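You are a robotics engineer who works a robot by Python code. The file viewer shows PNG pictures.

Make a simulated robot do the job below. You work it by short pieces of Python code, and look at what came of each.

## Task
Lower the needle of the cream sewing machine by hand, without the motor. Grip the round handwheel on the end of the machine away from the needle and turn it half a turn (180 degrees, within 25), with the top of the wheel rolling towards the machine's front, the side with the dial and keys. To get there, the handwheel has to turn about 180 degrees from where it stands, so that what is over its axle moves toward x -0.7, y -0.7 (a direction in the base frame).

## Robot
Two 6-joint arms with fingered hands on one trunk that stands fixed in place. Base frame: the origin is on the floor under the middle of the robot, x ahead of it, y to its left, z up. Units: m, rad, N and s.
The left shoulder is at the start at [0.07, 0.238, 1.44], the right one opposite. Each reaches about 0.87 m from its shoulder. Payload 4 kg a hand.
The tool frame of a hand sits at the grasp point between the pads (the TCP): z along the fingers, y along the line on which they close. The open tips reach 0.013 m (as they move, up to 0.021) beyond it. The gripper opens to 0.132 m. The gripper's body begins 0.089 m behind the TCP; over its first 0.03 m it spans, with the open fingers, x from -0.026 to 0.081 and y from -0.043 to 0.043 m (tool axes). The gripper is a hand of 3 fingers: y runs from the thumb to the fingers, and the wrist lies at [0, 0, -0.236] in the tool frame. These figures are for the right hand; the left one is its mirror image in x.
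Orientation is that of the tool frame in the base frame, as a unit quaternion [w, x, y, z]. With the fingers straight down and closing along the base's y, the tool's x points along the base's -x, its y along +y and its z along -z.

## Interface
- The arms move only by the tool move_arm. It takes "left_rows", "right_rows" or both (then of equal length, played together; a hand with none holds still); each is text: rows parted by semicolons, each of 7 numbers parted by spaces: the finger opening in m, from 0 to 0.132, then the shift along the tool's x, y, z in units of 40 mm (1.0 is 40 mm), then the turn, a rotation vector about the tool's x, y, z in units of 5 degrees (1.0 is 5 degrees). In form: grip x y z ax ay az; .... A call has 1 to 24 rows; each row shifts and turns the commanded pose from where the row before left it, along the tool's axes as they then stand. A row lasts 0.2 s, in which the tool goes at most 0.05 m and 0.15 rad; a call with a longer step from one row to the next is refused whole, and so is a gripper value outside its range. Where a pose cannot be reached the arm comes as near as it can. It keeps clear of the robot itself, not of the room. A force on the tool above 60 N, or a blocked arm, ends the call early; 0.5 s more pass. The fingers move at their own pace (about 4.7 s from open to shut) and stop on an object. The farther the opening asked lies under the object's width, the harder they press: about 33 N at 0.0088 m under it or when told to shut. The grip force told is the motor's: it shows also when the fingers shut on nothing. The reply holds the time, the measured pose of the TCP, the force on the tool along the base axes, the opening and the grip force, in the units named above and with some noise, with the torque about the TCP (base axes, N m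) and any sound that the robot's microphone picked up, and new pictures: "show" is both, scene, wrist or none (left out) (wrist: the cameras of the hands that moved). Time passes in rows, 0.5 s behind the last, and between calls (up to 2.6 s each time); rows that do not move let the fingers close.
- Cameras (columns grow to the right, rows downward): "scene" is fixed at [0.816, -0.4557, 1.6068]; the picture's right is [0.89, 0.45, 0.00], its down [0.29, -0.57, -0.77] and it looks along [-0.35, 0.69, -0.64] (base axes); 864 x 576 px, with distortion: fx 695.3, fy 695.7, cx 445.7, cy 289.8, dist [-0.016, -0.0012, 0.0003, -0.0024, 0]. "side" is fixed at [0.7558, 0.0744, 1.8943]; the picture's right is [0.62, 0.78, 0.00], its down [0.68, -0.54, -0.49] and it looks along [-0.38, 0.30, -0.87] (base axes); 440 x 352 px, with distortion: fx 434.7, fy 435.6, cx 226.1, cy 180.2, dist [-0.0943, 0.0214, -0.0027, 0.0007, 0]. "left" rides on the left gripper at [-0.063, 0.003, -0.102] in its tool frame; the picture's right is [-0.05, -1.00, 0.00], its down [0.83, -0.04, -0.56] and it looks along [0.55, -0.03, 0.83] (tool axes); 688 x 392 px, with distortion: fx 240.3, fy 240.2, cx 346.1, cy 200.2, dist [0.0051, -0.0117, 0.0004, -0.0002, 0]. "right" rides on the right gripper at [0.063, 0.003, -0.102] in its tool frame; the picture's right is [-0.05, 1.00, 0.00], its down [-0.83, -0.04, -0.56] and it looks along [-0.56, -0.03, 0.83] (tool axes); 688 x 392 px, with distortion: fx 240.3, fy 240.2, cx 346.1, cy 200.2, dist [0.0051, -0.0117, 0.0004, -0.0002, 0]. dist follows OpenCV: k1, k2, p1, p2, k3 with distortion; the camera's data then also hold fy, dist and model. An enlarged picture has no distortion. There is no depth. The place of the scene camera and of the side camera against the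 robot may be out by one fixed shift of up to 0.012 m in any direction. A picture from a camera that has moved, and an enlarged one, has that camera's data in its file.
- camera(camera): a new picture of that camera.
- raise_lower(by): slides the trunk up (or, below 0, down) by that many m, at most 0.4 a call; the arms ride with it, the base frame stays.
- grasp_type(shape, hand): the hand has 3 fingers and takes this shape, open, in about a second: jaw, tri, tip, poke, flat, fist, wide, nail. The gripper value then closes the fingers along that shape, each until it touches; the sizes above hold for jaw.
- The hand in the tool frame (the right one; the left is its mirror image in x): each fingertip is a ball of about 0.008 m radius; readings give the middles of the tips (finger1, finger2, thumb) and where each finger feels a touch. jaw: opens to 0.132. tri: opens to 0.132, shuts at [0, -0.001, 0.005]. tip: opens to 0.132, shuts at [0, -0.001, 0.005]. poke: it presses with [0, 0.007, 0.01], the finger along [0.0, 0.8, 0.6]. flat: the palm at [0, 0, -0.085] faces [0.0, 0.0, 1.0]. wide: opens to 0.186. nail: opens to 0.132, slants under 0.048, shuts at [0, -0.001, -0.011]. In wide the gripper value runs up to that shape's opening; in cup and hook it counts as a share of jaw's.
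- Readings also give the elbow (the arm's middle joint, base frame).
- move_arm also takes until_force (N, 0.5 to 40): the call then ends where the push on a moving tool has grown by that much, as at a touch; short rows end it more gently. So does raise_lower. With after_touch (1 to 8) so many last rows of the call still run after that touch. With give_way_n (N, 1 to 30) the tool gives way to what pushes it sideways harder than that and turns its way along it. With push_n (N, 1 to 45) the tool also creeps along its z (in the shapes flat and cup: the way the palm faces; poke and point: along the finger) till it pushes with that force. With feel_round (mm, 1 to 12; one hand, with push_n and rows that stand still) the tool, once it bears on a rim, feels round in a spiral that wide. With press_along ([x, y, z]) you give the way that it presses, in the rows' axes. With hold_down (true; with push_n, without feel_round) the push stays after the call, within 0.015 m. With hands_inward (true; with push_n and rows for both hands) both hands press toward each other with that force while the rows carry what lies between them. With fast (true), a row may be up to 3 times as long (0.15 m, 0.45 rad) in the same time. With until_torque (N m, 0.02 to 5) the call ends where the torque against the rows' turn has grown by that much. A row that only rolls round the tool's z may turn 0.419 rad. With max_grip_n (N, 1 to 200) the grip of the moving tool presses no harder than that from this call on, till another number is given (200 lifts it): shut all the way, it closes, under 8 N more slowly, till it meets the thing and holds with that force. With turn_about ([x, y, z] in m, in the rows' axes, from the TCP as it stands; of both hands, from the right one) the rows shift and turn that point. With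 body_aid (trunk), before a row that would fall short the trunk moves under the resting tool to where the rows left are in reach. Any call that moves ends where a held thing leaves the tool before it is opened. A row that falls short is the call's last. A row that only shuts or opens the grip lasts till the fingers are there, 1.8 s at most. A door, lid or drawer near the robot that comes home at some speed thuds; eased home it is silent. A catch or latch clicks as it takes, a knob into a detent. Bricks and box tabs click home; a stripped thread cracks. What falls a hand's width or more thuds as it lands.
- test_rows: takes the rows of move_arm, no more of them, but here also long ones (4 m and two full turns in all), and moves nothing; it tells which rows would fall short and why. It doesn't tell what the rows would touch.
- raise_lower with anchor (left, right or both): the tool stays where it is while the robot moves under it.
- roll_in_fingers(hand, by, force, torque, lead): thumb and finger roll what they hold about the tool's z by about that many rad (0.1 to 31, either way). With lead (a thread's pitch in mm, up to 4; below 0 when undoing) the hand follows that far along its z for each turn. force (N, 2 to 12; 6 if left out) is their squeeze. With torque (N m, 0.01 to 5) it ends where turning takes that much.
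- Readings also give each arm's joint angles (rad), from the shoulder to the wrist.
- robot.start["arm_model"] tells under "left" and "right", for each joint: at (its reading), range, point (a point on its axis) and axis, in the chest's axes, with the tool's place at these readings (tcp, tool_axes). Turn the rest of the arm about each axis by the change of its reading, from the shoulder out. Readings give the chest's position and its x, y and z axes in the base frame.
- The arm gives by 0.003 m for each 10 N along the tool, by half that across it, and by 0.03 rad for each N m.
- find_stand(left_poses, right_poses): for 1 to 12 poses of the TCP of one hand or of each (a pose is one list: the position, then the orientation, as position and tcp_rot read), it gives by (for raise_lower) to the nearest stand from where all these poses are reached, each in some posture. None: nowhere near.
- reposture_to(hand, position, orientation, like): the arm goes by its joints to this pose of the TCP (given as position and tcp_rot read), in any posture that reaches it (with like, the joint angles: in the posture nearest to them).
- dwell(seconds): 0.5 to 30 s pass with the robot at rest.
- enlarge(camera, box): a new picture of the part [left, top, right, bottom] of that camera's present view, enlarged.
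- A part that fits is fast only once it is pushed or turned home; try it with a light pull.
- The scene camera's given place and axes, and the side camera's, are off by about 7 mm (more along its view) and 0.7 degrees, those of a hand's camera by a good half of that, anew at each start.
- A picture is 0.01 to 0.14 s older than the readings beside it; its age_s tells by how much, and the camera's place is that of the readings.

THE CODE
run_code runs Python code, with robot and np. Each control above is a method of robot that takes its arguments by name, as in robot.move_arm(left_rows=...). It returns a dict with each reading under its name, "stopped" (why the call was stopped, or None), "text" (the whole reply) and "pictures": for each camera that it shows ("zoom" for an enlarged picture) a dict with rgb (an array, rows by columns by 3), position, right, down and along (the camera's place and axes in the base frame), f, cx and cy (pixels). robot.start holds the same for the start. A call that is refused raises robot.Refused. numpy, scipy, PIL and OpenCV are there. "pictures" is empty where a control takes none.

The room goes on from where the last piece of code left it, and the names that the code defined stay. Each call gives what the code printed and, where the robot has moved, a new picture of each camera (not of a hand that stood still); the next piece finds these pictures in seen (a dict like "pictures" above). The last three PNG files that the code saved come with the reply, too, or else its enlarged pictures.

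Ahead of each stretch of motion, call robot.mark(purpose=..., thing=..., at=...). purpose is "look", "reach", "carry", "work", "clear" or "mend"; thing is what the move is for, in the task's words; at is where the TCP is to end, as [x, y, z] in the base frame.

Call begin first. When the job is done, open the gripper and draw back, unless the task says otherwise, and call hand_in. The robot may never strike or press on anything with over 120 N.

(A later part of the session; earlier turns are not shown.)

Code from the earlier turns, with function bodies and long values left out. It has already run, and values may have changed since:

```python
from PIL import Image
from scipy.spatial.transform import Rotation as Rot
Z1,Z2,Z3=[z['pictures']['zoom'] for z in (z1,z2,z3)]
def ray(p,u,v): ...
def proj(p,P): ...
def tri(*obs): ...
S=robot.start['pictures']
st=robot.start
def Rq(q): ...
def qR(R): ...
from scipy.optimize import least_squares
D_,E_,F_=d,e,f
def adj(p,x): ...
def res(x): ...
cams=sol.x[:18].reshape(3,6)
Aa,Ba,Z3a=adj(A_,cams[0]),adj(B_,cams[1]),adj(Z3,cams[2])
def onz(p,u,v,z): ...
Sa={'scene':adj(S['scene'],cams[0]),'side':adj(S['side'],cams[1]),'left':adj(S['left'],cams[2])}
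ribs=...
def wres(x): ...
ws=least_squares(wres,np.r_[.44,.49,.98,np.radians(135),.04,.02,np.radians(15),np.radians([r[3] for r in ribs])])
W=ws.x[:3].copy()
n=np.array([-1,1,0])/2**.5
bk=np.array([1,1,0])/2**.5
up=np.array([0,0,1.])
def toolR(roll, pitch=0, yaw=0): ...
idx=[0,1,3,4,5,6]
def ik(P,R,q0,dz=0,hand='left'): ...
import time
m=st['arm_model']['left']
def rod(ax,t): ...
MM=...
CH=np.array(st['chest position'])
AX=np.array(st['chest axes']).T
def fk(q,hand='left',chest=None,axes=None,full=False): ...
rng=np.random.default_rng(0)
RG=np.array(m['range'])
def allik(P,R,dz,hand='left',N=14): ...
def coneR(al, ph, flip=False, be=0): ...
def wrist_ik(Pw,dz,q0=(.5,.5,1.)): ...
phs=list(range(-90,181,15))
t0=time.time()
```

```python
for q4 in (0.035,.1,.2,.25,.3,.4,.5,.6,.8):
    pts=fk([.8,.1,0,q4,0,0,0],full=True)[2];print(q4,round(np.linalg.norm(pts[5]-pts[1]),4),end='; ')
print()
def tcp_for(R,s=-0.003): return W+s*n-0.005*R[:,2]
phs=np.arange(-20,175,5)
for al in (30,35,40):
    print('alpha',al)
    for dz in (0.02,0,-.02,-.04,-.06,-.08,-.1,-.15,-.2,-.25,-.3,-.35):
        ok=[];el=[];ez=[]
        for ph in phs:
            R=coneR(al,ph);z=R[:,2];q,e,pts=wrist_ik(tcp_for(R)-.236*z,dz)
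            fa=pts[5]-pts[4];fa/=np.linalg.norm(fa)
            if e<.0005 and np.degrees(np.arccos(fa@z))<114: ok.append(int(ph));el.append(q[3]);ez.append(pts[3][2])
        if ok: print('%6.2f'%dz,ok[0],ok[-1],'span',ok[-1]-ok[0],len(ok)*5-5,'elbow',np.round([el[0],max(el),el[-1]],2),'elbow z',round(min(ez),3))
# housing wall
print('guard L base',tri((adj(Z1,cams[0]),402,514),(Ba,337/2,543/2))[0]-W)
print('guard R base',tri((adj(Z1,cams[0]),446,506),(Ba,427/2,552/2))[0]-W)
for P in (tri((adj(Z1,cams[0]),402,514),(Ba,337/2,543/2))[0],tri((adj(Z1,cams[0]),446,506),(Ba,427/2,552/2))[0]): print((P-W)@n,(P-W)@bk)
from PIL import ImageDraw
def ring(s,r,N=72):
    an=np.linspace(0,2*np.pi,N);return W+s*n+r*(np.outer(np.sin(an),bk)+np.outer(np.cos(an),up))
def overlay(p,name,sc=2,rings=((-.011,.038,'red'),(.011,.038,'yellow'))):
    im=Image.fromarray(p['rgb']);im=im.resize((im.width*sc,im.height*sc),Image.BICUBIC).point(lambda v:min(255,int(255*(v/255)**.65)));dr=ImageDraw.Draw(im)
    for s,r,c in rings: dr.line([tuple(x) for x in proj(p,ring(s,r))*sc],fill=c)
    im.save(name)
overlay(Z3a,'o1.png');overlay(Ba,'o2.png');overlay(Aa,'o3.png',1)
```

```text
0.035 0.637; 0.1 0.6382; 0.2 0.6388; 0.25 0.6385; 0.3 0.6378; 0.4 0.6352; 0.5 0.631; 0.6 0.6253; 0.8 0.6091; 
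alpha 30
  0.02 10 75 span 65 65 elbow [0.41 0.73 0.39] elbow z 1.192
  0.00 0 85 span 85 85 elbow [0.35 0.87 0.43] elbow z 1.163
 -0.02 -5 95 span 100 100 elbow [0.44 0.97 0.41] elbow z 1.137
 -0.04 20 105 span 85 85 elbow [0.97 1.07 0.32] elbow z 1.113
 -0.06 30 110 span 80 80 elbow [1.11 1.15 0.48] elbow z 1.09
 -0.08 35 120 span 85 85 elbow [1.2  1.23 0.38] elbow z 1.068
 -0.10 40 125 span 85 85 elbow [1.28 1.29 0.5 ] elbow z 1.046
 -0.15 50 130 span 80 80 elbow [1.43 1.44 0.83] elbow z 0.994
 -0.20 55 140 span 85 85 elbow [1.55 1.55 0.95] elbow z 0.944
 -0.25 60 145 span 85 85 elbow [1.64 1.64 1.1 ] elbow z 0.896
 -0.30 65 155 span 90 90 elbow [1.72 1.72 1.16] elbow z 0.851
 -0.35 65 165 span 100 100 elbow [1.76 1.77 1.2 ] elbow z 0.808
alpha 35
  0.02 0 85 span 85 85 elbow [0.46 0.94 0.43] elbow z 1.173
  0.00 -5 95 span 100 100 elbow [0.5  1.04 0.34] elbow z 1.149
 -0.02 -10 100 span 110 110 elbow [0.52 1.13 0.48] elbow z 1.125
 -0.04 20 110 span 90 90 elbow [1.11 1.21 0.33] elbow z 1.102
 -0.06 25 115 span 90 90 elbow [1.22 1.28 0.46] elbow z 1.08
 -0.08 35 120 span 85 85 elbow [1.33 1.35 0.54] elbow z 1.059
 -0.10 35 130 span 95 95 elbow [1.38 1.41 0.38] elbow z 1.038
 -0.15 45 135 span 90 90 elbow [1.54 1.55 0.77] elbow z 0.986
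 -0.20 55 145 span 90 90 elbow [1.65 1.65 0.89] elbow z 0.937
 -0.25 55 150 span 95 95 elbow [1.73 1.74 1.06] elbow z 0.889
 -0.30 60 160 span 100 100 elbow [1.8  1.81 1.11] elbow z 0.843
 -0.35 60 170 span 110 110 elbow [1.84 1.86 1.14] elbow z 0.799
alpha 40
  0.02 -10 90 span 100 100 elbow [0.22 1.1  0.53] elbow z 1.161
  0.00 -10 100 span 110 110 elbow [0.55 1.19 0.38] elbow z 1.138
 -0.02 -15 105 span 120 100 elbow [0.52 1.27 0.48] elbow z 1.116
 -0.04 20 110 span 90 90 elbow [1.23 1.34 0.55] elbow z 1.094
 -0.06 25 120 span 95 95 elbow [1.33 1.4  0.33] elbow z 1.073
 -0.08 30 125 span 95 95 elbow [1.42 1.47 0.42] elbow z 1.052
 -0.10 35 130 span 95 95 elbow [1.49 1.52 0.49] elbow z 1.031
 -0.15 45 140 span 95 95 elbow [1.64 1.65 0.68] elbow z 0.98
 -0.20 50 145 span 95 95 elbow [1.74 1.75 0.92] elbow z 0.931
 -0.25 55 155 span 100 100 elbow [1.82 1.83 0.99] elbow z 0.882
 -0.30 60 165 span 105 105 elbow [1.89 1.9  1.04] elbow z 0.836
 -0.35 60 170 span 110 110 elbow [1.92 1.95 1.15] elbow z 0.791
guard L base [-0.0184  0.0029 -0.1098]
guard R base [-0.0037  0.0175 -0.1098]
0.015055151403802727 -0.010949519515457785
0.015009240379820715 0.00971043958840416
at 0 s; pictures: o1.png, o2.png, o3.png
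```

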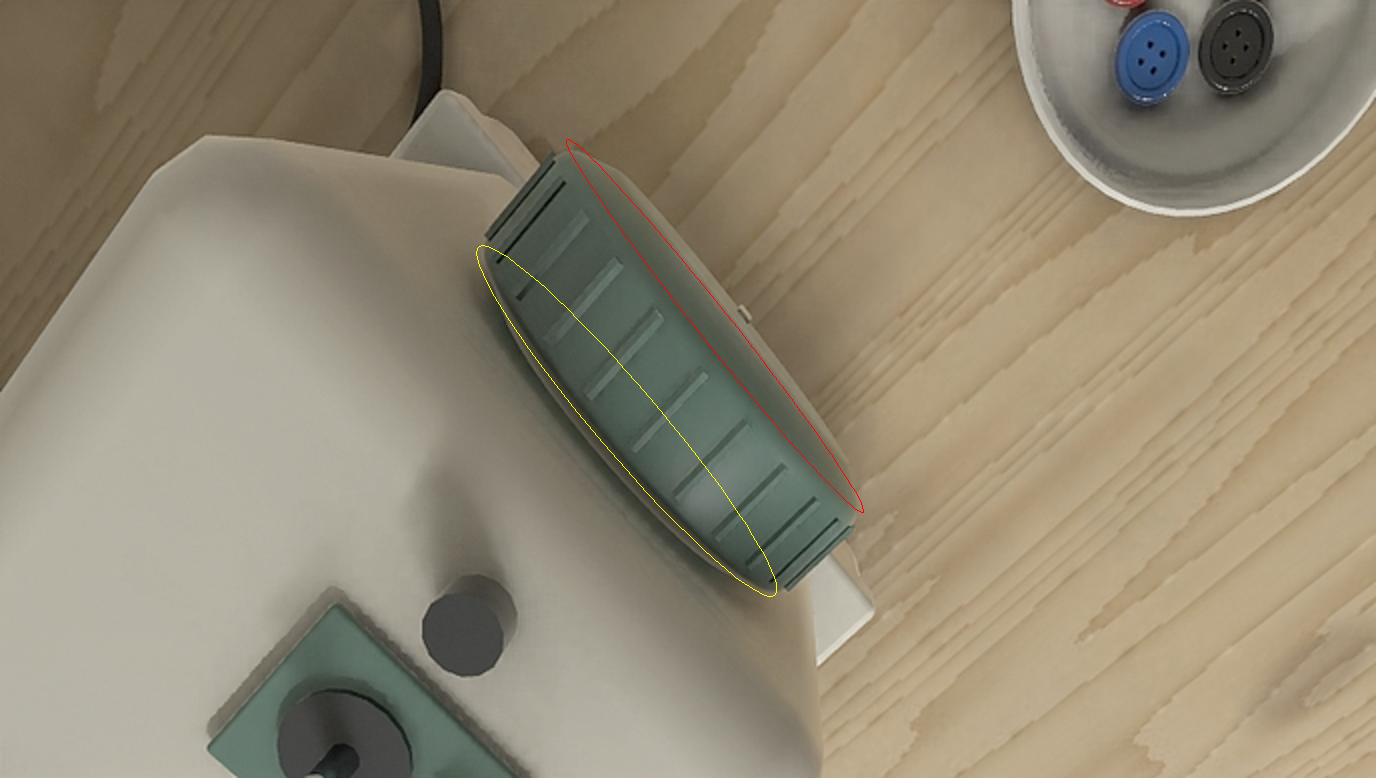

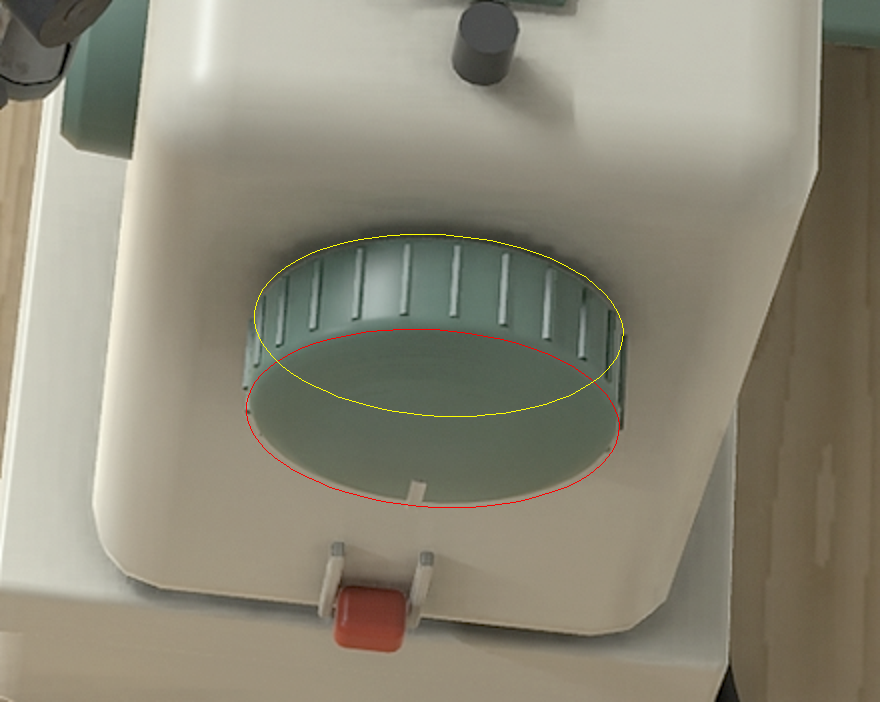

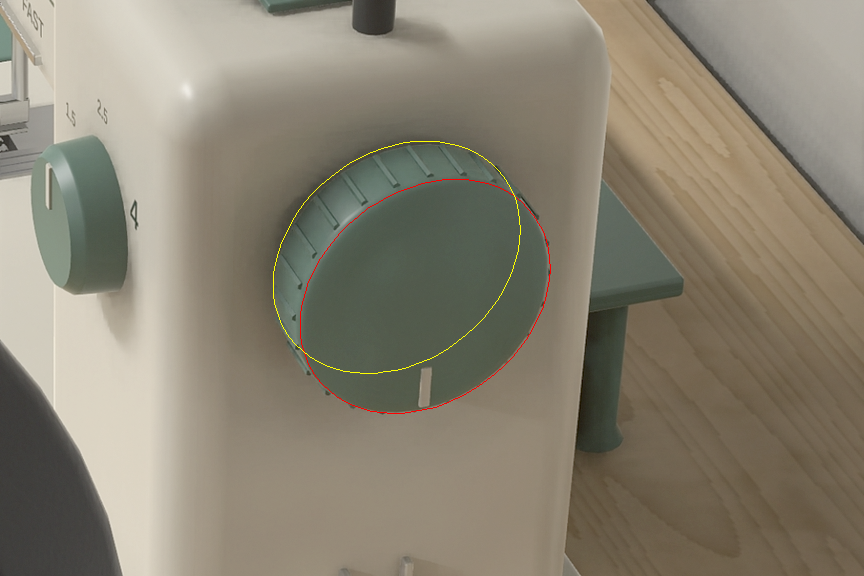

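```python
from scipy.spatial.transform import Slerp
def mkrows(P,R,poses,grips):
    rows=[]
    if np.isscalar(grips): grips=[grips]*len(poses)
    for (p,r),g in zip(poses,grips):
        dt=R.T@(p-P)/.04;dr=np.degrees(Rot.from_matrix(R.T@r).as_rotvec())/5
        rows.append(' '.join('%.4f'%v for v in [g,*dt,*dr]));P,R=p,r
    return '; '.join(rows)
def mf(P): return (np.atleast_2d(P)-W)@np.stack([n,bk,up],1)
def fm(s,b,h): return W+s*n+b*bk+h*up
P0=np.array(st['left_position']);R0=Rq(st['left_tcp_rot'])
AL=33;PH0=0
Rg=coneR(AL,PH0);Pg=tcp_for(Rg,-.003)
Ppre=Pg-.018*n+.03*up
def ease(N):
    t=np.arange(1,N+1)/N;return .5*t+.5*(3*t**2-2*t**3)
sl=Slerp([0,1],Rot.from_matrix([R0,Rg]));Pc=fm(-.04,-.01,.15)
way=[((1-t)**2*P0+2*t*(1-t)*Pc+t*t*Ppre,sl(t).as_matrix()) for t in ease(16)]
gr=np.linspace(.132,.1,17)[1:]
gr=np.maximum(.1,.132-.004*np.arange(1,17))
q=np.array(st['left_joint angles'])
stroke=[(tcp_for(coneR(AL,ph)),coneR(AL,ph)) for ph in np.arange(PH0,PH0+91,10)]
for i,(p,r) in enumerate(way+stroke):
    g=gr[min(i,15)]/2+.008
    q,e=ik(p,r,q,-.015);tp=p+np.array([[.012,g,.005],[-.012,g,.005],[0,-g,.005]])@r.T
    print(i,np.round(q,2),round(e,4),mf(tp)[0],mf(tp)[2])
print(robot.test_rows(left_rows=mkrows(P0,R0,way+stroke[:1],list(gr)+[.1]))['text'])
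print(robot.test_rows(left_rows=mkrows(P0,R0,way[1::2]+stroke,.1))['text'])
```

```text
0 [ 0.12  1.2   0.    1.89 -1.89  1.83 -1.3 ] 0.0 [0.0705 0.0093 0.1652] [-0.0372 -0.0869  0.1628]
1 [ 0.22  1.05  0.    1.85 -2.04  2.01 -1.38] 0.0005 [0.0629 0.0121 0.1644] [-0.0387 -0.0848  0.1592]
2 [ 0.21  1.04  0.    1.84 -2.06  2.01 -1.43] 0.0168 [0.0545 0.0155 0.1627] [-0.0403 -0.0824  0.1546]
3 [ 0.19  1.04  0.    1.84 -2.08  2.01 -1.49] 0.0347 [0.0456 0.0193 0.1598] [-0.0417 -0.0799  0.149 ]
4 [ 0.17  1.02  0.    1.84 -2.12  2.01 -1.55] 0.0536 [0.0366 0.0232 0.1555] [-0.0427 -0.0771  0.1422]
5 [ 0.15  1.01  0.    1.84 -2.16  2.01 -1.62] 0.0729 [0.0277 0.0271 0.1497] [-0.0432 -0.0742  0.1344]
6 [ 0.14  0.98  0.    1.82 -2.23  2.01 -1.71] 0.092 [0.0194 0.0308 0.1421] [-0.0429 -0.0712  0.1255]
7 [ 0.14  0.91  0.    1.79 -2.36  2.01 -1.84] 0.1101 [0.0117 0.0341 0.133 ] [-0.042  -0.0679  0.1156]
8 [ 0.38  0.6   0.    1.43 -2.86  2.01 -2.21] 0.1172 [0.0056 0.0389 0.1225] [-0.041  -0.0665  0.1046]
9 [ 0.35  0.61  0.    1.44 -2.86  2.01 -2.26] 0.1264 [0.0003 0.0432 0.1108] [-0.0391 -0.0651  0.093 ]
10 [ 0.31  0.62  0.    1.46 -2.86  2.01 -2.31] 0.1371 [-0.0041  0.047   0.0983] [-0.0366 -0.0636  0.0811]
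11 [ 0.27  0.63  0.    1.49 -2.86  2.01 -2.36] 0.1485 [-0.0077  0.0503  0.0852] [-0.0335 -0.0623  0.0691]
12 [ 0.24  0.64  0.    1.51 -2.86  2.01 -2.4 ] 0.1598 [-0.0104  0.053   0.0722] [-0.0302 -0.061   0.0576]
13 [ 0.21  0.65  0.    1.53 -2.86  2.01 -2.44] 0.1704 [-0.0124  0.0552  0.06  ] [-0.0268 -0.0598  0.0469]
14 [ 0.18  0.66  0.    1.55 -2.86  2.01 -2.47] 0.1797 [-0.0137  0.0568  0.049 ] [-0.0236 -0.0588  0.0376]
15 [ 0.16  0.67  0.    1.57 -2.86  2.01 -2.5 ] 0.1872 [-0.0145  0.058   0.0401] [-0.021 -0.058  0.03 ]
16 [ 0.14  0.67  0.    1.54 -2.86  2.01 -2.48] 0.1778 [0.0035 0.058  0.0101] [-0.003 -0.058  0.   ]
17 [ 0.07  0.71  0.    1.65 -2.86  2.01 -2.34] 0.1798 [0.0035 0.0554 0.02  ] [-0.003  -0.0571 -0.0101]
18 [ 0.01  0.75  0.    1.75 -2.86  2.01 -2.2 ] 0.1856 [0.0035 0.0511 0.0293] [-0.003  -0.0545 -0.0198]
19 [-0.04  0.8   0.    1.84 -2.86  2.01 -2.05] 0.195 [0.0035 0.0452 0.0377] [-0.003  -0.0502 -0.029 ]
20 [-0.12  0.86  0.    1.91 -2.86  1.96 -1.9 ] 0.2071 [0.0035 0.038  0.045 ] [-0.003  -0.0444 -0.0373]
21 [-0.2   0.93  0.    1.98 -2.86  1.92 -1.72] 0.2211 [0.0035 0.0296 0.0509] [-0.003  -0.0373 -0.0444]
22 [-0.29  1.03  0.    2.05 -2.86  1.88 -1.53] 0.2365 [0.0035 0.0203 0.0553] [-0.003  -0.029  -0.0502]
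23 [-0.4   1.15  0.    2.11 -2.86  1.84 -1.31] 0.2527 [0.0035 0.0104 0.0579] [-0.003  -0.0198 -0.0545]
24 [-0.6   1.38  0.    2.19 -2.86  1.79 -0.96] 0.2689 [0.0035 0.0002 0.0589] [-0.003  -0.0101 -0.0571]
25 [-1.15  2.57  0.    1.95 -2.03  1.35 -0.05] 0.223 [ 0.0035 -0.0101  0.058 ] [-0.003 -0.    -0.058]
left hand would fall short: row 7, 8, 9, 10, 11, 12, 13, 14, 15, 16, 17 (row 7: joint 2 at its end (1 is at the shoulder); short by 0.009 m and 0.087 rad; another posture of the arm reaches the last pose; with body_aid the robot looks for a place from which the rows are in reach)
left fingertips at the last pose, as now bent (base frame): [[0.497, 0.537, 0.965], [0.488, 0.546, 0.985], [0.388, 0.436, 0.975]]
left hand would fall short: row 4, 5, 6, 7, 8, 9, 10, 11, 12, 13, 14, 15, 16, 17, 18 (row 4: joint 2 at its end (1 is at the shoulder); short by 0.02 m and 0.192 rad; another posture of the arm reaches the last pose; with body_aid the robot looks for a place from which the rows are in reach)
left fingertips at the last pose, as now bent (base frame): [[0.452, 0.492, 1.049], [0.429, 0.487, 1.049], [0.441, 0.488, 0.9]]
at 0 s; pictures: scene, side
```

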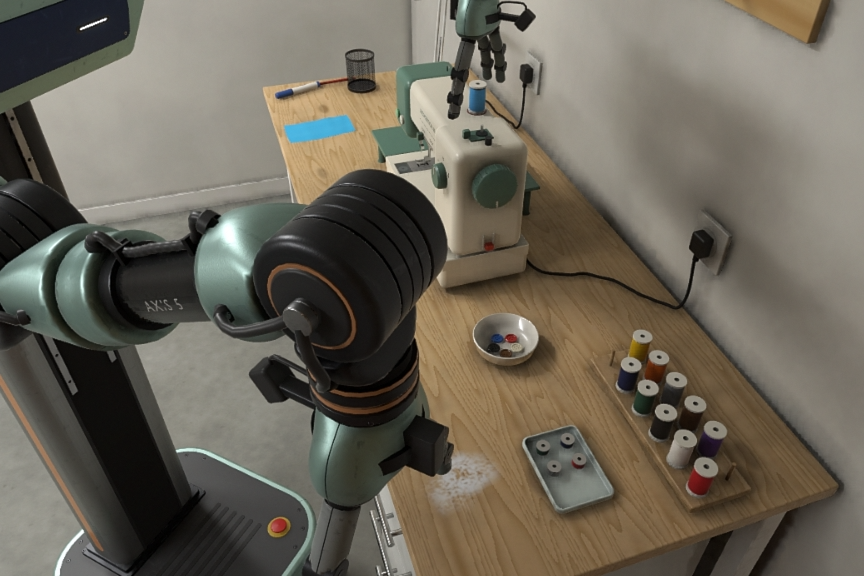

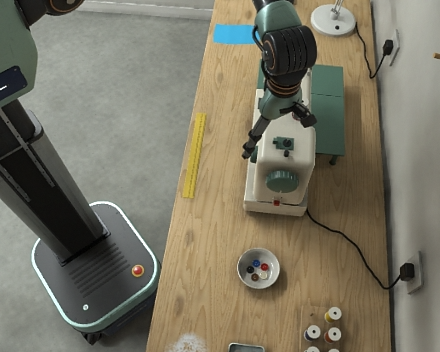

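```python
for flip in (False,True):
  for ph in (0,30,60,90):
    R=coneR(AL,ph,flip)
    for q in allik(tcp_for(R),R,-.015,N=20):
        pts=fk(q,'left',CH+[0,0,-.015],full=True)[2];print(flip,ph,np.round(q,2),pts[3],pts[5])
for al in (30,33,36):
  for ph0 in (0,15,30,45):
    ps=[list(map(float,tcp_for(coneR(al,ph))))+qR(coneR(al,ph)) for ph in np.arange(ph0,ph0+91,10)]
    print(al,ph0,robot.find_stand(left_poses=ps)['text'])
# wall & things on it
print('wall x+y', onz(Sa['scene'],840,487,.745)[:2].sum(), onz(Sa['side'],388,300,.745)[:2].sum())
def onplane(p,u,v,nn,c):
    o,d=ray(p,u,v);return o+d*(c-o@nn)/(d@nn)
print('frame corner',onplane(Sa['scene'],812,42,np.array([1,1,0.]),1.39),onplane(Sa['scene'],728,0,np.array([1,1,0.]),1.39))
print('spool top',tri((adj(F_,cams[0]),430,242),(adj(E_,cams[1]),229,133)))
```

```text
False 0 [ 0.67  0.19  0.    0.68 -0.66 -1.95  0.56] [0.2886 0.2979 1.1992] [0.5868 0.3471 1.104 ]
False 30 [ 0.44  0.12  0.    1.02 -0.9  -1.87  0.91] [0.2311 0.2774 1.1516] [0.5403 0.3007 1.0864]
False 30 [ 0.44  0.12  0.    1.02  2.24  1.87 -2.24] [0.2311 0.2772 1.1516] [0.5403 0.3007 1.0864]
False 60 [ 0.34  0.06  0.    1.01 -1.19 -1.74  1.4 ] [0.2049 0.256  1.1357] [0.5063 0.2666 1.0383]
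False 60 [ 0.34  0.05  0.    1.01  1.95  1.74 -1.74] [0.205  0.2559 1.1357] [0.5063 0.2666 1.0383]
False 90 [ 0.43  0.03  0.    0.64 -1.45 -1.73  2.07] [0.2304 0.2469 1.1485] [0.4938 0.2542 0.9726]
False 90 [ 0.43  0.03  0.    0.64  1.69  1.73 -1.07] [0.2304 0.2468 1.1486] [0.4938 0.2542 0.9726]
True 0 [0.67 0.19 0.   0.68 2.48 1.95 0.56] [0.2885 0.2978 1.1991] [0.5868 0.347  1.104 ]
True 0 [ 0.67  0.19  0.    0.68 -0.66 -1.95 -2.58] [0.2885 0.2979 1.1991] [0.5867 0.3471 1.104 ]
True 30 [0.44 0.12 0.   1.02 2.24 1.87 0.91] [0.2311 0.2772 1.1516] [0.5403 0.3006 1.0863]
True 30 [ 0.44  0.12  0.    1.02 -0.9  -1.87 -2.24] [0.2311 0.2773 1.1516] [0.5403 0.3006 1.0864]
True 60 [ 0.34  0.06  0.    1.01 -1.19 -1.74 -1.74] [0.205  0.256  1.1357] [0.5063 0.2666 1.0382]
True 60 [0.34 0.05 0.   1.01 1.95 1.74 1.4 ] [0.205  0.2558 1.1357] [0.5063 0.2666 1.0382]
True 90 [ 0.43  0.03  0.    0.64 -1.45 -1.73 -1.07] [0.2305 0.2469 1.1486] [0.4938 0.2542 0.9725]
True 90 [0.43 0.03 0.   0.64 1.69 1.73 2.07] [0.2306 0.2468 1.1487] [0.4939 0.2542 0.9725]
30 0 by: None
30 15 by: None
30 30 by: None
30 45 by: -0.7
33 0 by: None
33 15 by: None
33 30 by: None
33 45 by: None
36 0 by: None
36 15 by: None
36 30 by: None
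36 45 by: None
wall x+y 1.3931174547996392 1.386796872426632
frame corner [0.8486 0.5414 1.2786] [0.7238 0.6662 1.2768]
spool top (array([0.3679, 0.5792, 1.1072]), [0.0025, 0.0025])
at 0 s; pictures: scene, side
```

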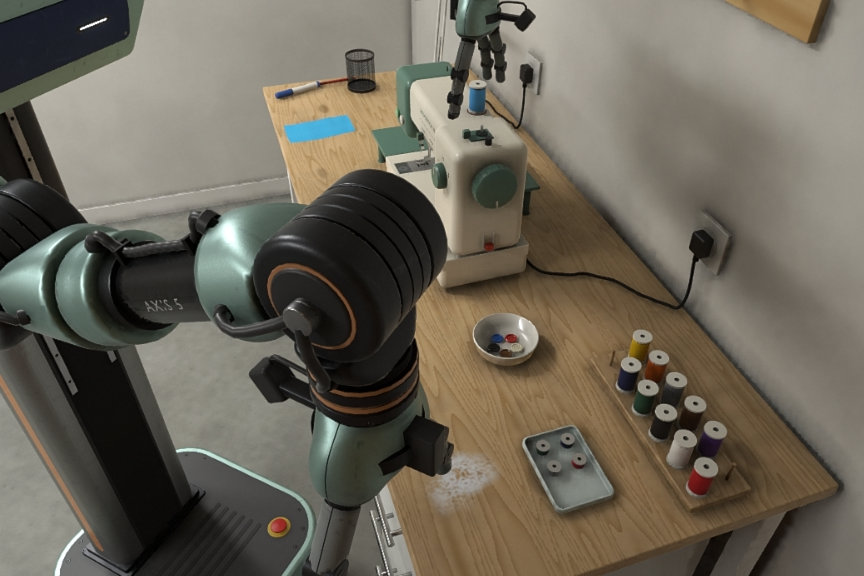

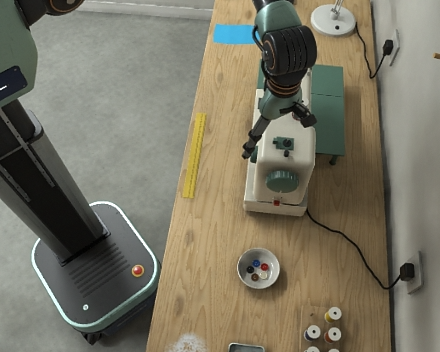

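```python
for al in (30,35,40,45):
    out=[]
    for ph in (-10,0,10,20,30,50,70,80,90,100,120,140):
        R=coneR(al,ph)
        out.append('%d:%s'%(ph,robot.find_stand(left_poses=[list(map(float,tcp_for(R)))+qR(R)])['text'].replace('by: ','')))
    print(al,out)
```

```text
30 ['-10:None', '0:None', '10:None', '20:None', '30:0.0', '50:-0.2', '70:-0.2', '80:-0.2', '90:-0.2', '100:-0.3', '120:-0.3', '140:-0.4']
35 ['-10:None', '0:None', '10:0.0', '20:0.0', '30:0.0', '50:-0.2', '70:-0.2', '80:-0.2', '90:-0.2', '100:-0.2', '120:-0.3', '140:-0.4']
40 ['-10:None', '0:0.0', '10:0.0', '20:0.0', '30:0.0', '50:-0.1', '70:-0.1', '80:-0.2', '90:-0.2', '100:-0.2', '120:-0.3', '140:-0.4']
45 ['-10:None', '0:0.0', '10:0.0', '20:0.0', '30:-0.1', '50:-0.1', '70:-0.1', '80:-0.1', '90:-0.2', '100:-0.2', '120:-0.3', '140:-0.3']
at 0 s; pictures: scene, side
```

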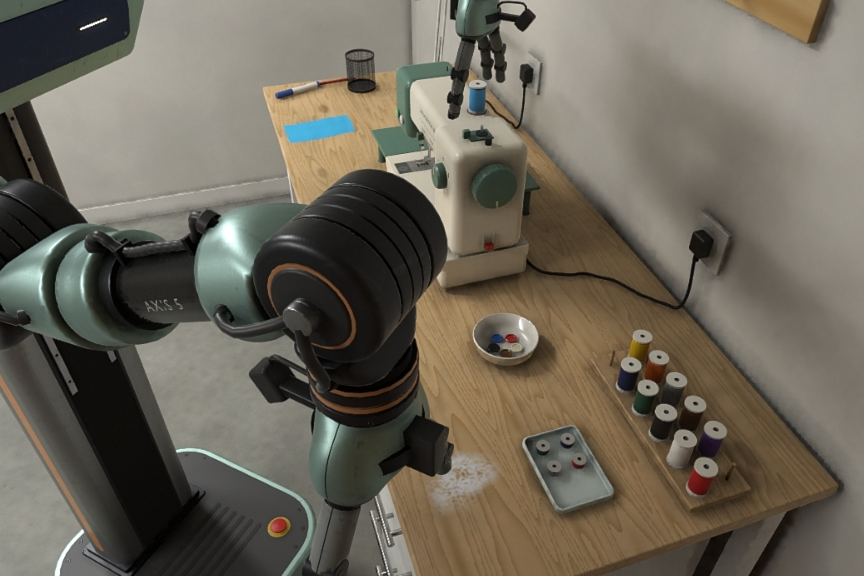

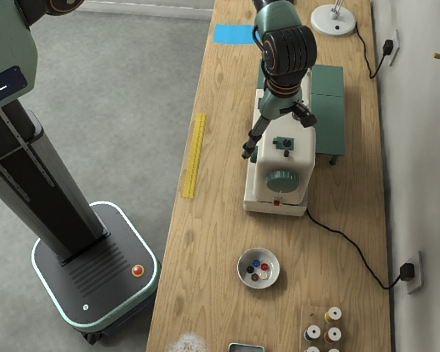

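```python
qs=np.array([.5,.15,0,1.,-.9,-1.87,.9])
for al,ph,dz,ok in [(30,20,0,0),(30,30,0,1),(30,50,0,0),(30,50,-.1,0),(30,50,-.2,1),(30,70,-.1,0),(30,90,-.2,1),(30,100,-.2,0),(30,100,-.3,1),(30,120,-.3,1),(30,140,-.3,0),(35,0,0,0),(35,10,0,1),(35,100,-.2,1),(35,120,-.2,0),(40,0,0,1),(40,-10,0,0),(40,50,0,0),(40,50,-.1,1),(40,70,-.1,1),(40,80,-.1,0),(45,30,0,0),(45,30,-.1,1),(45,80,-.1,1),(45,140,-.3,1),(40,140,-.3,0)]:
    R=coneR(al,ph);q,e=ik(tcp_for(R),R,qs,dz);pts=fk(q,'left',CH+[0,0,dz],full=True)[2]
    print(al,ph,dz,'OK ' if ok else 'no ',np.round(q,3),round(e,4),round(np.linalg.norm(pts[5]-pts[1]),3))
q0=np.array(st['left_joint angles'])
Rg=coneR(35,10);qg,_=ik(tcp_for(Rg),Rg,qs,0)
jp=[fk(q0+(qg-q0)*t) for t in np.linspace(0,1,13)[1:]]
for p,r in jp: print(p,mf(p),r[:,2])
stroke=[(tcp_for(coneR(35,ph)),coneR(35,ph)) for ph in (0,10,20,30,40,50,60,70,80,90)]
print(robot.test_rows(left_rows=mkrows(P0,R0,jp+stroke,.1))['text'])
```

```text
30 20 0 no  [ 0.566  0.132  0.     0.759 -0.836 -1.868  0.859] 0.0 0.613
30 30 0 OK  [ 0.505  0.111  0.     0.832 -0.918 -1.84   0.993] 0.0 0.606
30 50 0 no  [ 0.436  0.071  0.     0.858 -1.094 -1.772  1.314] 0.0 0.603
30 50 -0.1 no  [ 0.359  0.089  0.     1.293 -1.169 -1.923  0.974] 0.0 0.544
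30 50 -0.2 OK  [ 0.399  0.106  0.     1.547 -1.274 -2.007  0.671] 0.0039 0.497
30 70 -0.1 no  [ 0.313  0.054  0.     1.248 -1.339 -1.836  1.323] 0.0 0.551
30 90 -0.2 OK  [ 0.294  0.049  0.     1.461 -1.571 -1.823  1.381] 0.0 0.514
30 100 -0.2 no  [ 0.294  0.05   0.     1.394 -1.643 -1.817  1.579] 0.0 0.526
30 100 -0.3 OK  [ 0.349  0.061  0.     1.637 -1.701 -1.783  1.274] 0.0 0.478
30 120 -0.3 OK  [ 0.349  0.082  0.     1.507 -1.83  -1.791  1.67 ] 0.0 0.505
30 140 -0.3 no  [ 0.4    0.116  0.     1.326 -1.935 -1.872  2.061] 0.0 0.538
35 0 0 no  [ 0.672  0.191  0.     0.649 -0.625 -1.91   0.586] 0.0 0.622
35 10 0 OK  [ 0.564  0.172  0.     0.83  -0.695 -1.905  0.683] 0.0 0.606
35 100 -0.2 OK  [ 0.227  0.042  0.     1.475 -1.654 -1.733  1.563] 0.0 0.511
35 120 -0.2 no  [ 0.273  0.062  0.     1.269 -1.803 -1.791  1.975] 0.0 0.548
40 0 0 OK  [ 0.6    0.219  0.     0.818 -0.54  -1.94   0.546] 0.0 0.607
40 -10 0 no  [ 0.748  0.234  0.     0.548 -0.486 -1.913  0.467] 0.0 0.628
40 50 0 no  [ 0.264  0.08   0.     1.18  -1.045 -1.684  1.191] 0.0 0.562
40 50 -0.1 OK  [ 0.244  0.102  0.     1.523 -1.078 -1.84   0.902] 0.0 0.502
40 70 -0.1 OK  [ 0.176  0.048  0.     1.469 -1.309 -1.697  1.251] 0.0 0.512
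40 80 -0.1 no  [ 0.164  0.033  0.     1.402 -1.426 -1.659  1.451] 0.0 0.525
45 30 0 no  [ 0.292  0.162  0.     1.282 -0.739 -1.792  0.851] 0.0 0.546
45 30 -0.1 OK  [ 0.314  0.203  0.     1.564 -0.773 -2.007  0.623] 0.0001 0.493
45 80 -0.1 OK  [ 0.096  0.033  0.     1.494 -1.415 -1.578  1.428] 0.0 0.507
45 140 -0.3 OK  [ 0.228  0.138  0.     1.443 -2.029 -1.679  2.079] 0.0 0.517
40 140 -0.3 no  [ 0.285  0.126  0.     1.405 -2.001 -1.743  2.07 ] 0.0 0.524
[0.4779 0.4484 1.1539] [[-0.0567 -0.0053  0.1813]] [ 0.3036 -0.2322 -0.9241]
[0.5525 0.441  1.1852] [[-0.1148  0.0422  0.2126]] [ 0.5952 -0.3565 -0.7202]
[0.614  0.4606 1.2289] [[-0.1443  0.0995  0.2563]] [ 0.8281 -0.3441 -0.4425]
[0.6549 0.5057 1.2695] [[-0.1414  0.1603  0.2969]] [ 0.9673 -0.1968 -0.1602]
[0.6722 0.5677 1.2924] [[-0.1098  0.2164  0.3199]] [0.9967 0.0533 0.0607]
[0.6671 0.6329 1.2878] [[-0.0601  0.2589  0.3153]] [0.9199 0.352  0.1728]
[0.6441 0.6858 1.2532] [[-0.0064  0.2801  0.2807]] [0.7553 0.6358 0.1589]
[0.6092 0.7126 1.194 ] [[0.0372 0.2743 0.2214]] [0.5294 0.8476 0.0349]
[0.5682 0.7046 1.1219] [[0.0605 0.2396 0.1494]] [ 0.2694  0.9503 -0.1558]
[0.5256 0.6598 1.0522] [[0.059  0.1778 0.0797]] [-0.0016  0.9348 -0.3552]
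[0.4843 0.5837 0.9997] [[0.0344 0.0948 0.0271]] [-0.2658  0.8206 -0.5059]
[0.4462 0.4869 0.9754] [[-0.0071 -0.0005  0.0028]] [-0.5088  0.6497 -0.5649]
left hand would fall short: row 1 (row 1: the arm can't take that pose from this posture; short by 0.008 m and 0.07 rad; another posture of the arm reaches the last pose; with body_aid the robot looks for a place from which the rows are in reach)
left fingertips at the last pose, as now bent (base frame): [[0.452, 0.491, 1.049], [0.428, 0.487, 1.049], [0.44, 0.488, 0.9]]
at 0 s; pictures: scene, side
```

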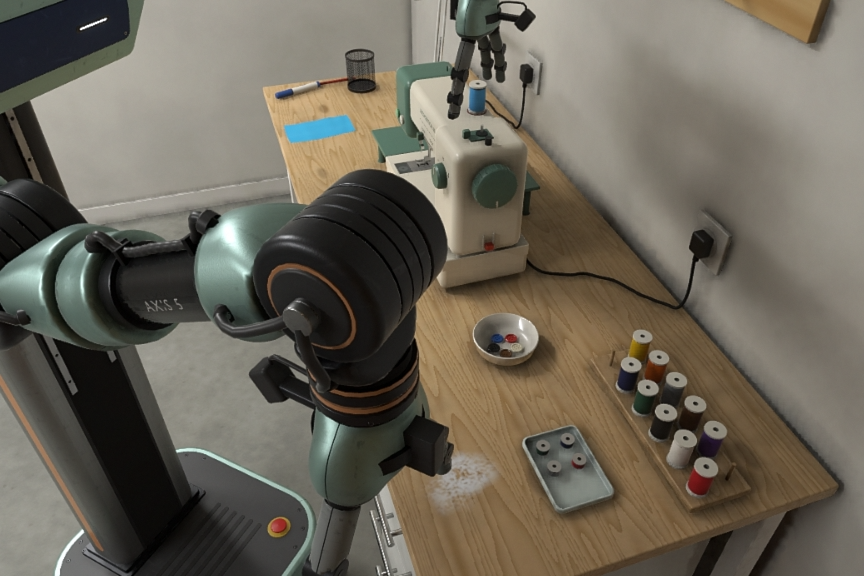

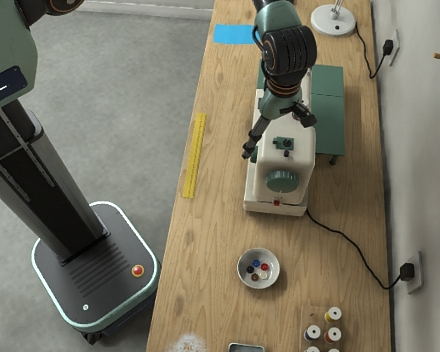

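```python
from scipy.optimize import minimize
from math import comb
AL=35
Rg=coneR(AL,0);Ppre=tcp_for(Rg)-.03*n+.022*up
qpre,e=ik(Ppre,Rg,qs,0);print(qpre,e,Ppre)
qst,e=ik(P0,R0,q0,0);print(qst,e)
HP=np.array([[.012,.074,.01],[-.012,.074,.01],[0,-.075,.01],[0,0,0],[-.08,0,-.1],[0,.07,-.05],[0,-.07,-.05]])
def boxd(p,lo,hi):
    d=np.maximum(np.maximum(np.array(lo)-p,p-np.array(hi)),-1);return np.linalg.norm(np.maximum(d,0),axis=1)+np.minimum(d.max(1),0)
def clear(p,r):
    X=mf(p+HP@r.T)
    return min(boxd(X,(.015,-.085,-.25),(.45,.07,.085)).min(),boxd(X,(.09,-.02,0),(.14,.03,.14)).min()),(.32-X[:,1]).min(),(X[:,2]+.13).min()
ts=np.linspace(0,1,25);NB=4
Bz=lambda ts:np.array([[comb(NB,k)*t**k*(1-t)**(NB-k) for k in range(NB+1)] for t in ts])
BB=Bz(ts)
def ctrl(x):
    C=np.zeros((NB+1,7));C[0]=q0;C[-1]=qpre;C[1:-1][:,idx]=x.reshape(-1,6);return C
def cost(x):
    Q=BB@ctrl(x);F=[fk(q) for q in Q];P=np.array([f[0] for f in F])
    dp=np.diff(P,axis=0);c=24*(dp**2).sum()*4
    c+=24*sum(3-np.trace(F[i][1].T@F[i+1][1]) for i in range(24))*.05
    c+=24*(np.diff(Q,axis=0)**2).sum()*.03+24**3*(np.diff(dp,axis=0)**2).sum()*.03
    for t,(p,r) in zip(ts,F):
        a,b,h=clear(p,r);need=.04+.05*min(1,4*t,4*(1-t))
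        c+=300*(max(0,need-a)**2+max(0,.11-b)**2+max(0,.1-h)**2)
    return c
x0=np.array([(q0+(qpre-q0)*k/NB)[idx] for k in range(1,NB)]).ravel()
t0=time.time();o=minimize(cost,x0,method='L-BFGS-B',bounds=list(map(tuple,RG[idx]*.97))*(NB-1),options=dict(maxiter=60));print(o.fun,time.time()-t0)
Cq=ctrl(o.x)
tt=np.linspace(0,1,401);Q=Bz(tt)@Cq;F=[fk(q) for q in Q]
ds=np.array([max(np.linalg.norm(F[i+1][0]-F[i][0])/.04,Rot.from_matrix(F[i][1].T@F[i+1][1]).magnitude()/.13,np.abs(Q[i+1]-Q[i]).max()/.16) for i in range(400)]);cs=np.r_[0,np.cumsum(ds)];N=int(np.ceil(cs[-1]));print(N)
tk=np.interp(np.linspace(0,cs[-1],N+1)[1:],cs,tt);Qk=Bz(tk)@Cq
off=P0-fk(q0)[0]
way=[(fk(q)[0]+off*(1-t),Rot.from_matrix(fk(q)[1]).as_matrix()) for q,t in zip(Qk,tk)]
for q,(p,r) in zip(Qk,way): print(np.round(q,2),np.round(mf(p)[0],3),np.round(clear(p,r),3))
print(robot.test_rows(left_rows=mkrows(P0,R0,way[:24],.1))['text'])
```

```text
[ 0.7445  0.153   0.      0.6038 -0.6565 -1.9456  0.5891] 9.88137146188652e-10 [0.4678 0.4661 0.9974]
[-0.0417  1.3704  0.      1.9078 -1.7738  1.5973 -1.2407] 6.952618464821115e-09
3.348084648649753 3.4883079528808594
41
[-0.16  1.56  0.    1.91 -1.61  1.32 -1.16] [-0.007 -0.029  0.174] [0.039 0.29  0.288]
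[-0.16  1.54  0.    1.9  -1.58  1.22 -1.12] [-0.03  -0.022  0.175] [0.059 0.282 0.282]
[-0.16  1.51  0.    1.89 -1.57  1.13 -1.08] [-0.051 -0.016  0.173] [0.059 0.275 0.274]
[-0.16  1.47  0.    1.87 -1.56  1.04 -1.04] [-0.071 -0.012  0.171] [0.055 0.269 0.264]
[-0.17  1.42  0.    1.86 -1.56  0.95 -1.01] [-0.089 -0.007  0.167] [0.06  0.263 0.254]
[-0.17  1.36  0.    1.85 -1.56  0.87 -0.98] [-0.106 -0.002  0.163] [0.072 0.259 0.243]
[-0.17  1.29  0.    1.83 -1.56  0.8  -0.95] [-0.121  0.002  0.158] [0.085 0.256 0.233]
[-0.18  1.22  0.    1.81 -1.57  0.72 -0.92] [-0.134  0.006  0.153] [0.085 0.253 0.223]
[-0.18  1.14  0.    1.8  -1.59  0.64 -0.9 ] [-0.146  0.011  0.149] [0.088 0.252 0.214]
[-0.18  1.06  0.    1.78 -1.6   0.57 -0.87] [-0.157  0.016  0.144] [0.096 0.252 0.205]
[-0.18  0.98  0.    1.76 -1.62  0.49 -0.85] [-0.166  0.021  0.139] [0.106 0.253 0.198]
[-0.17  0.9   0.    1.74 -1.63  0.42 -0.82] [-0.174  0.025  0.135] [0.118 0.255 0.192]
[-0.17  0.82  0.    1.72 -1.65  0.34 -0.8 ] [-0.18   0.03   0.131] [0.113 0.258 0.187]
[-0.16  0.74  0.    1.7  -1.67  0.26 -0.78] [-0.186  0.035  0.127] [0.102 0.263 0.183]
[-0.15  0.66  0.    1.68 -1.68  0.18 -0.75] [-0.19   0.039  0.124] [0.094 0.263 0.178]
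[-0.14  0.59  0.    1.66 -1.69  0.1  -0.72] [-0.193  0.044  0.12 ] [0.088 0.256 0.175]
[-0.13  0.51  0.    1.64 -1.71  0.02 -0.7 ] [-0.195  0.047  0.117] [0.085 0.249 0.172]
[-0.12  0.44  0.    1.61 -1.72 -0.06 -0.67] [-0.195  0.051  0.114] [0.086 0.244 0.17 ]
[-0.1   0.37  0.    1.59 -1.73 -0.14 -0.64] [-0.195  0.054  0.111] [0.09  0.24  0.168]
[-0.08  0.31  0.    1.56 -1.73 -0.23 -0.61] [-0.195  0.056  0.108] [0.096 0.237 0.167]
[-0.06  0.25  0.    1.54 -1.73 -0.32 -0.57] [-0.193  0.058  0.105] [0.102 0.236 0.167]
[-0.04  0.19  0.    1.51 -1.73 -0.41 -0.54] [-0.19   0.059  0.102] [0.11  0.237 0.167]
[-0.01  0.14  0.    1.48 -1.73 -0.5  -0.5 ] [-0.187  0.059  0.099] [0.118 0.239 0.167]
[ 0.01  0.09  0.    1.45 -1.72 -0.59 -0.46] [-0.184  0.058  0.096] [0.127 0.243 0.162]
[ 0.04  0.05  0.    1.41 -1.71 -0.68 -0.42] [-0.18   0.057  0.092] [0.137 0.248 0.155]
[ 0.08  0.01  0.    1.38 -1.69 -0.78 -0.38] [-0.175  0.055  0.088] [0.134 0.254 0.149]
[ 0.11 -0.02  0.    1.34 -1.67 -0.87 -0.33] [-0.17   0.053  0.084] [0.122 0.252 0.144]
[ 0.15 -0.05  0.    1.31 -1.64 -0.97 -0.28] [-0.165  0.049  0.079] [0.112 0.249 0.14 ]
[ 0.19 -0.07  0.    1.26 -1.61 -1.07 -0.23] [-0.159  0.046  0.074] [0.103 0.246 0.137]
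[ 0.23 -0.08  0.    1.22 -1.57 -1.17 -0.18] [-0.152  0.042  0.069] [0.095 0.244 0.134]
[ 0.28 -0.09  0.    1.18 -1.52 -1.26 -0.12] [-0.145  0.037  0.064] [0.089 0.241 0.133]
[ 0.32 -0.09  0.    1.13 -1.47 -1.36 -0.06] [-0.137  0.033  0.058] [0.083 0.239 0.132]
[ 0.37 -0.09  0.    1.08 -1.41 -1.45  0.01] [-0.129  0.029  0.053] [0.077 0.237 0.132]
[ 0.42 -0.07  0.    1.02 -1.34 -1.54  0.08] [-0.119  0.025  0.048] [0.072 0.236 0.132]
[ 0.47 -0.06  0.    0.97 -1.26 -1.62  0.15] [-0.109  0.021  0.043] [0.067 0.234 0.133]
[ 0.52 -0.03  0.    0.91 -1.17 -1.7   0.22] [-0.098  0.017  0.039] [0.063 0.234 0.134]
[ 0.57 -0.    0.    0.85 -1.08 -1.76  0.29] [-0.086  0.014  0.035] [0.058 0.234 0.136]
[ 0.61  0.03  0.    0.79 -0.98 -1.82  0.37] [-0.074  0.011  0.032] [0.054 0.235 0.138]
[ 0.66  0.07  0.    0.73 -0.88 -1.87  0.44] [-0.061  0.008  0.03 ] [0.05  0.237 0.141]
[ 0.7   0.11  0.    0.67 -0.77 -1.92  0.52] [-0.049  0.004  0.027] [0.046 0.241 0.143]
[ 0.74  0.15  0.    0.6  -0.66 -1.95  0.59] [-0.037 -0.     0.025] [0.037 0.246 0.139]
every row is in reach
left fingertips at the last pose, as now bent (base frame): [[0.642, 0.368, 1.013], [0.65, 0.354, 1.031], [0.581, 0.451, 1.121]]
at 0 s; pictures: scene, side
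```

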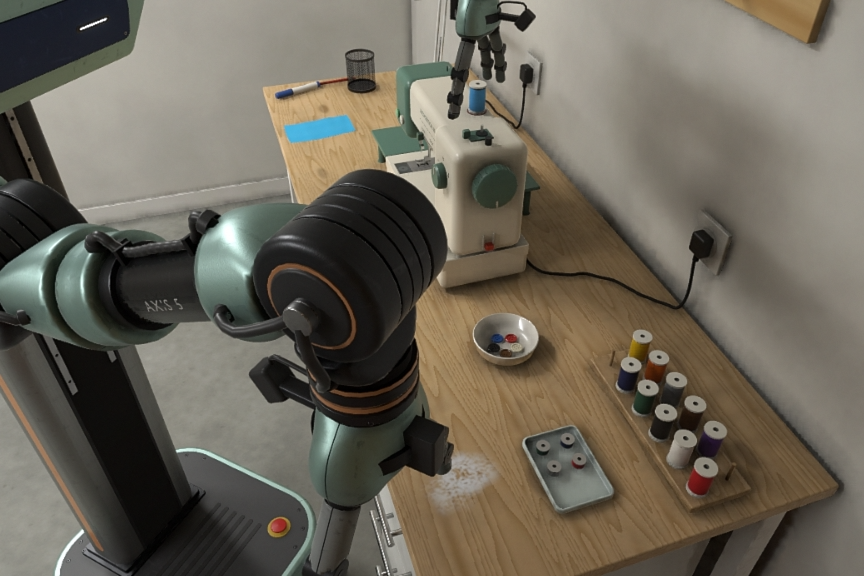

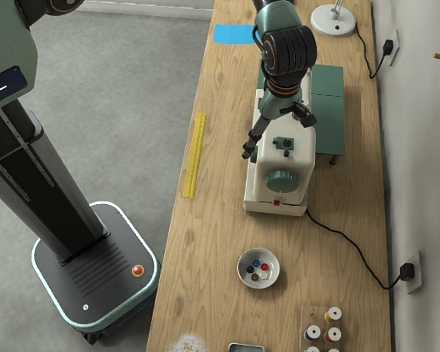

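```python
for q in Qk[::3]:
    pts=fk(q,full=True)[2];L=np.array([pts[3]+(pts[5]-pts[3])*t for t in np.linspace(0,1,8)]+[pts[6]]);X=mf(L)
    print(pts[3],pts[5],round(min(boxd(X,(.015,-.085,-.25),(.45,.07,.085)).min(),boxd(X,(.09,-.02,0),(.14,.03,.14)).min()),3))
def tcp_for(R,s=-0.003,tz=.005): return W+s*n-tz*R[:,2]
for tz in (.005,.013):
    stroke=[(tcp_for(coneR(AL,ph),tz=tz),coneR(AL,ph)) for ph in (0,15,30,45,60,75,90)]
    sub=[way[i] for i in (0,2,4,7,10,13,15,17,19,22,25,28,31,34,37,40)]
    print(robot.test_rows(left_rows=mkrows(P0,R0,sub+stroke,.1))['text'])
```

```text
[0.0979 0.5588 1.4328] [0.4015 0.481  1.3857] 0.232
[0.0935 0.5573 1.406 ] [0.4004 0.4919 1.362 ] 0.217
[0.0833 0.5463 1.3493] [0.3937 0.4965 1.3097] 0.18
[0.0711 0.5183 1.2832] [0.3841 0.4867 1.2452] 0.143
[0.0622 0.473  1.2218] [0.3762 0.4595 1.1814] 0.108
[0.0607 0.4161 1.1738] [0.3741 0.4169 1.1274] 0.075
[0.0689 0.3556 1.1422] [0.3811 0.3644 1.0883] 0.085
[0.087  0.2995 1.1265] [0.3979 0.3089 1.0659] 0.137
[0.1134 0.2538 1.1235] [0.4236 0.2575 1.0589] 0.179
[0.1464 0.2227 1.1299] [0.4563 0.2172 1.0638] 0.215
[0.1847 0.2091 1.143 ] [0.4941 0.1954 1.0763] 0.242
[0.2261 0.2143 1.162 ] [0.5348 0.2002 1.0923] 0.246
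[0.266  0.2376 1.1874] [0.5732 0.237  1.1098] 0.229
[0.2979 0.2736 1.2183] [0.6    0.3029 1.1275] 0.206
every row is in reach
left fingertips at the last pose, as now bent (base frame): [[0.452, 0.492, 1.049], [0.429, 0.488, 1.049], [0.441, 0.489, 0.9]]
every row is in reach
left fingertips at the last pose, as now bent (base frame): [[0.454, 0.484, 1.049], [0.43, 0.48, 1.049], [0.442, 0.481, 0.9]]
at 0 s; pictures: scene, side
```

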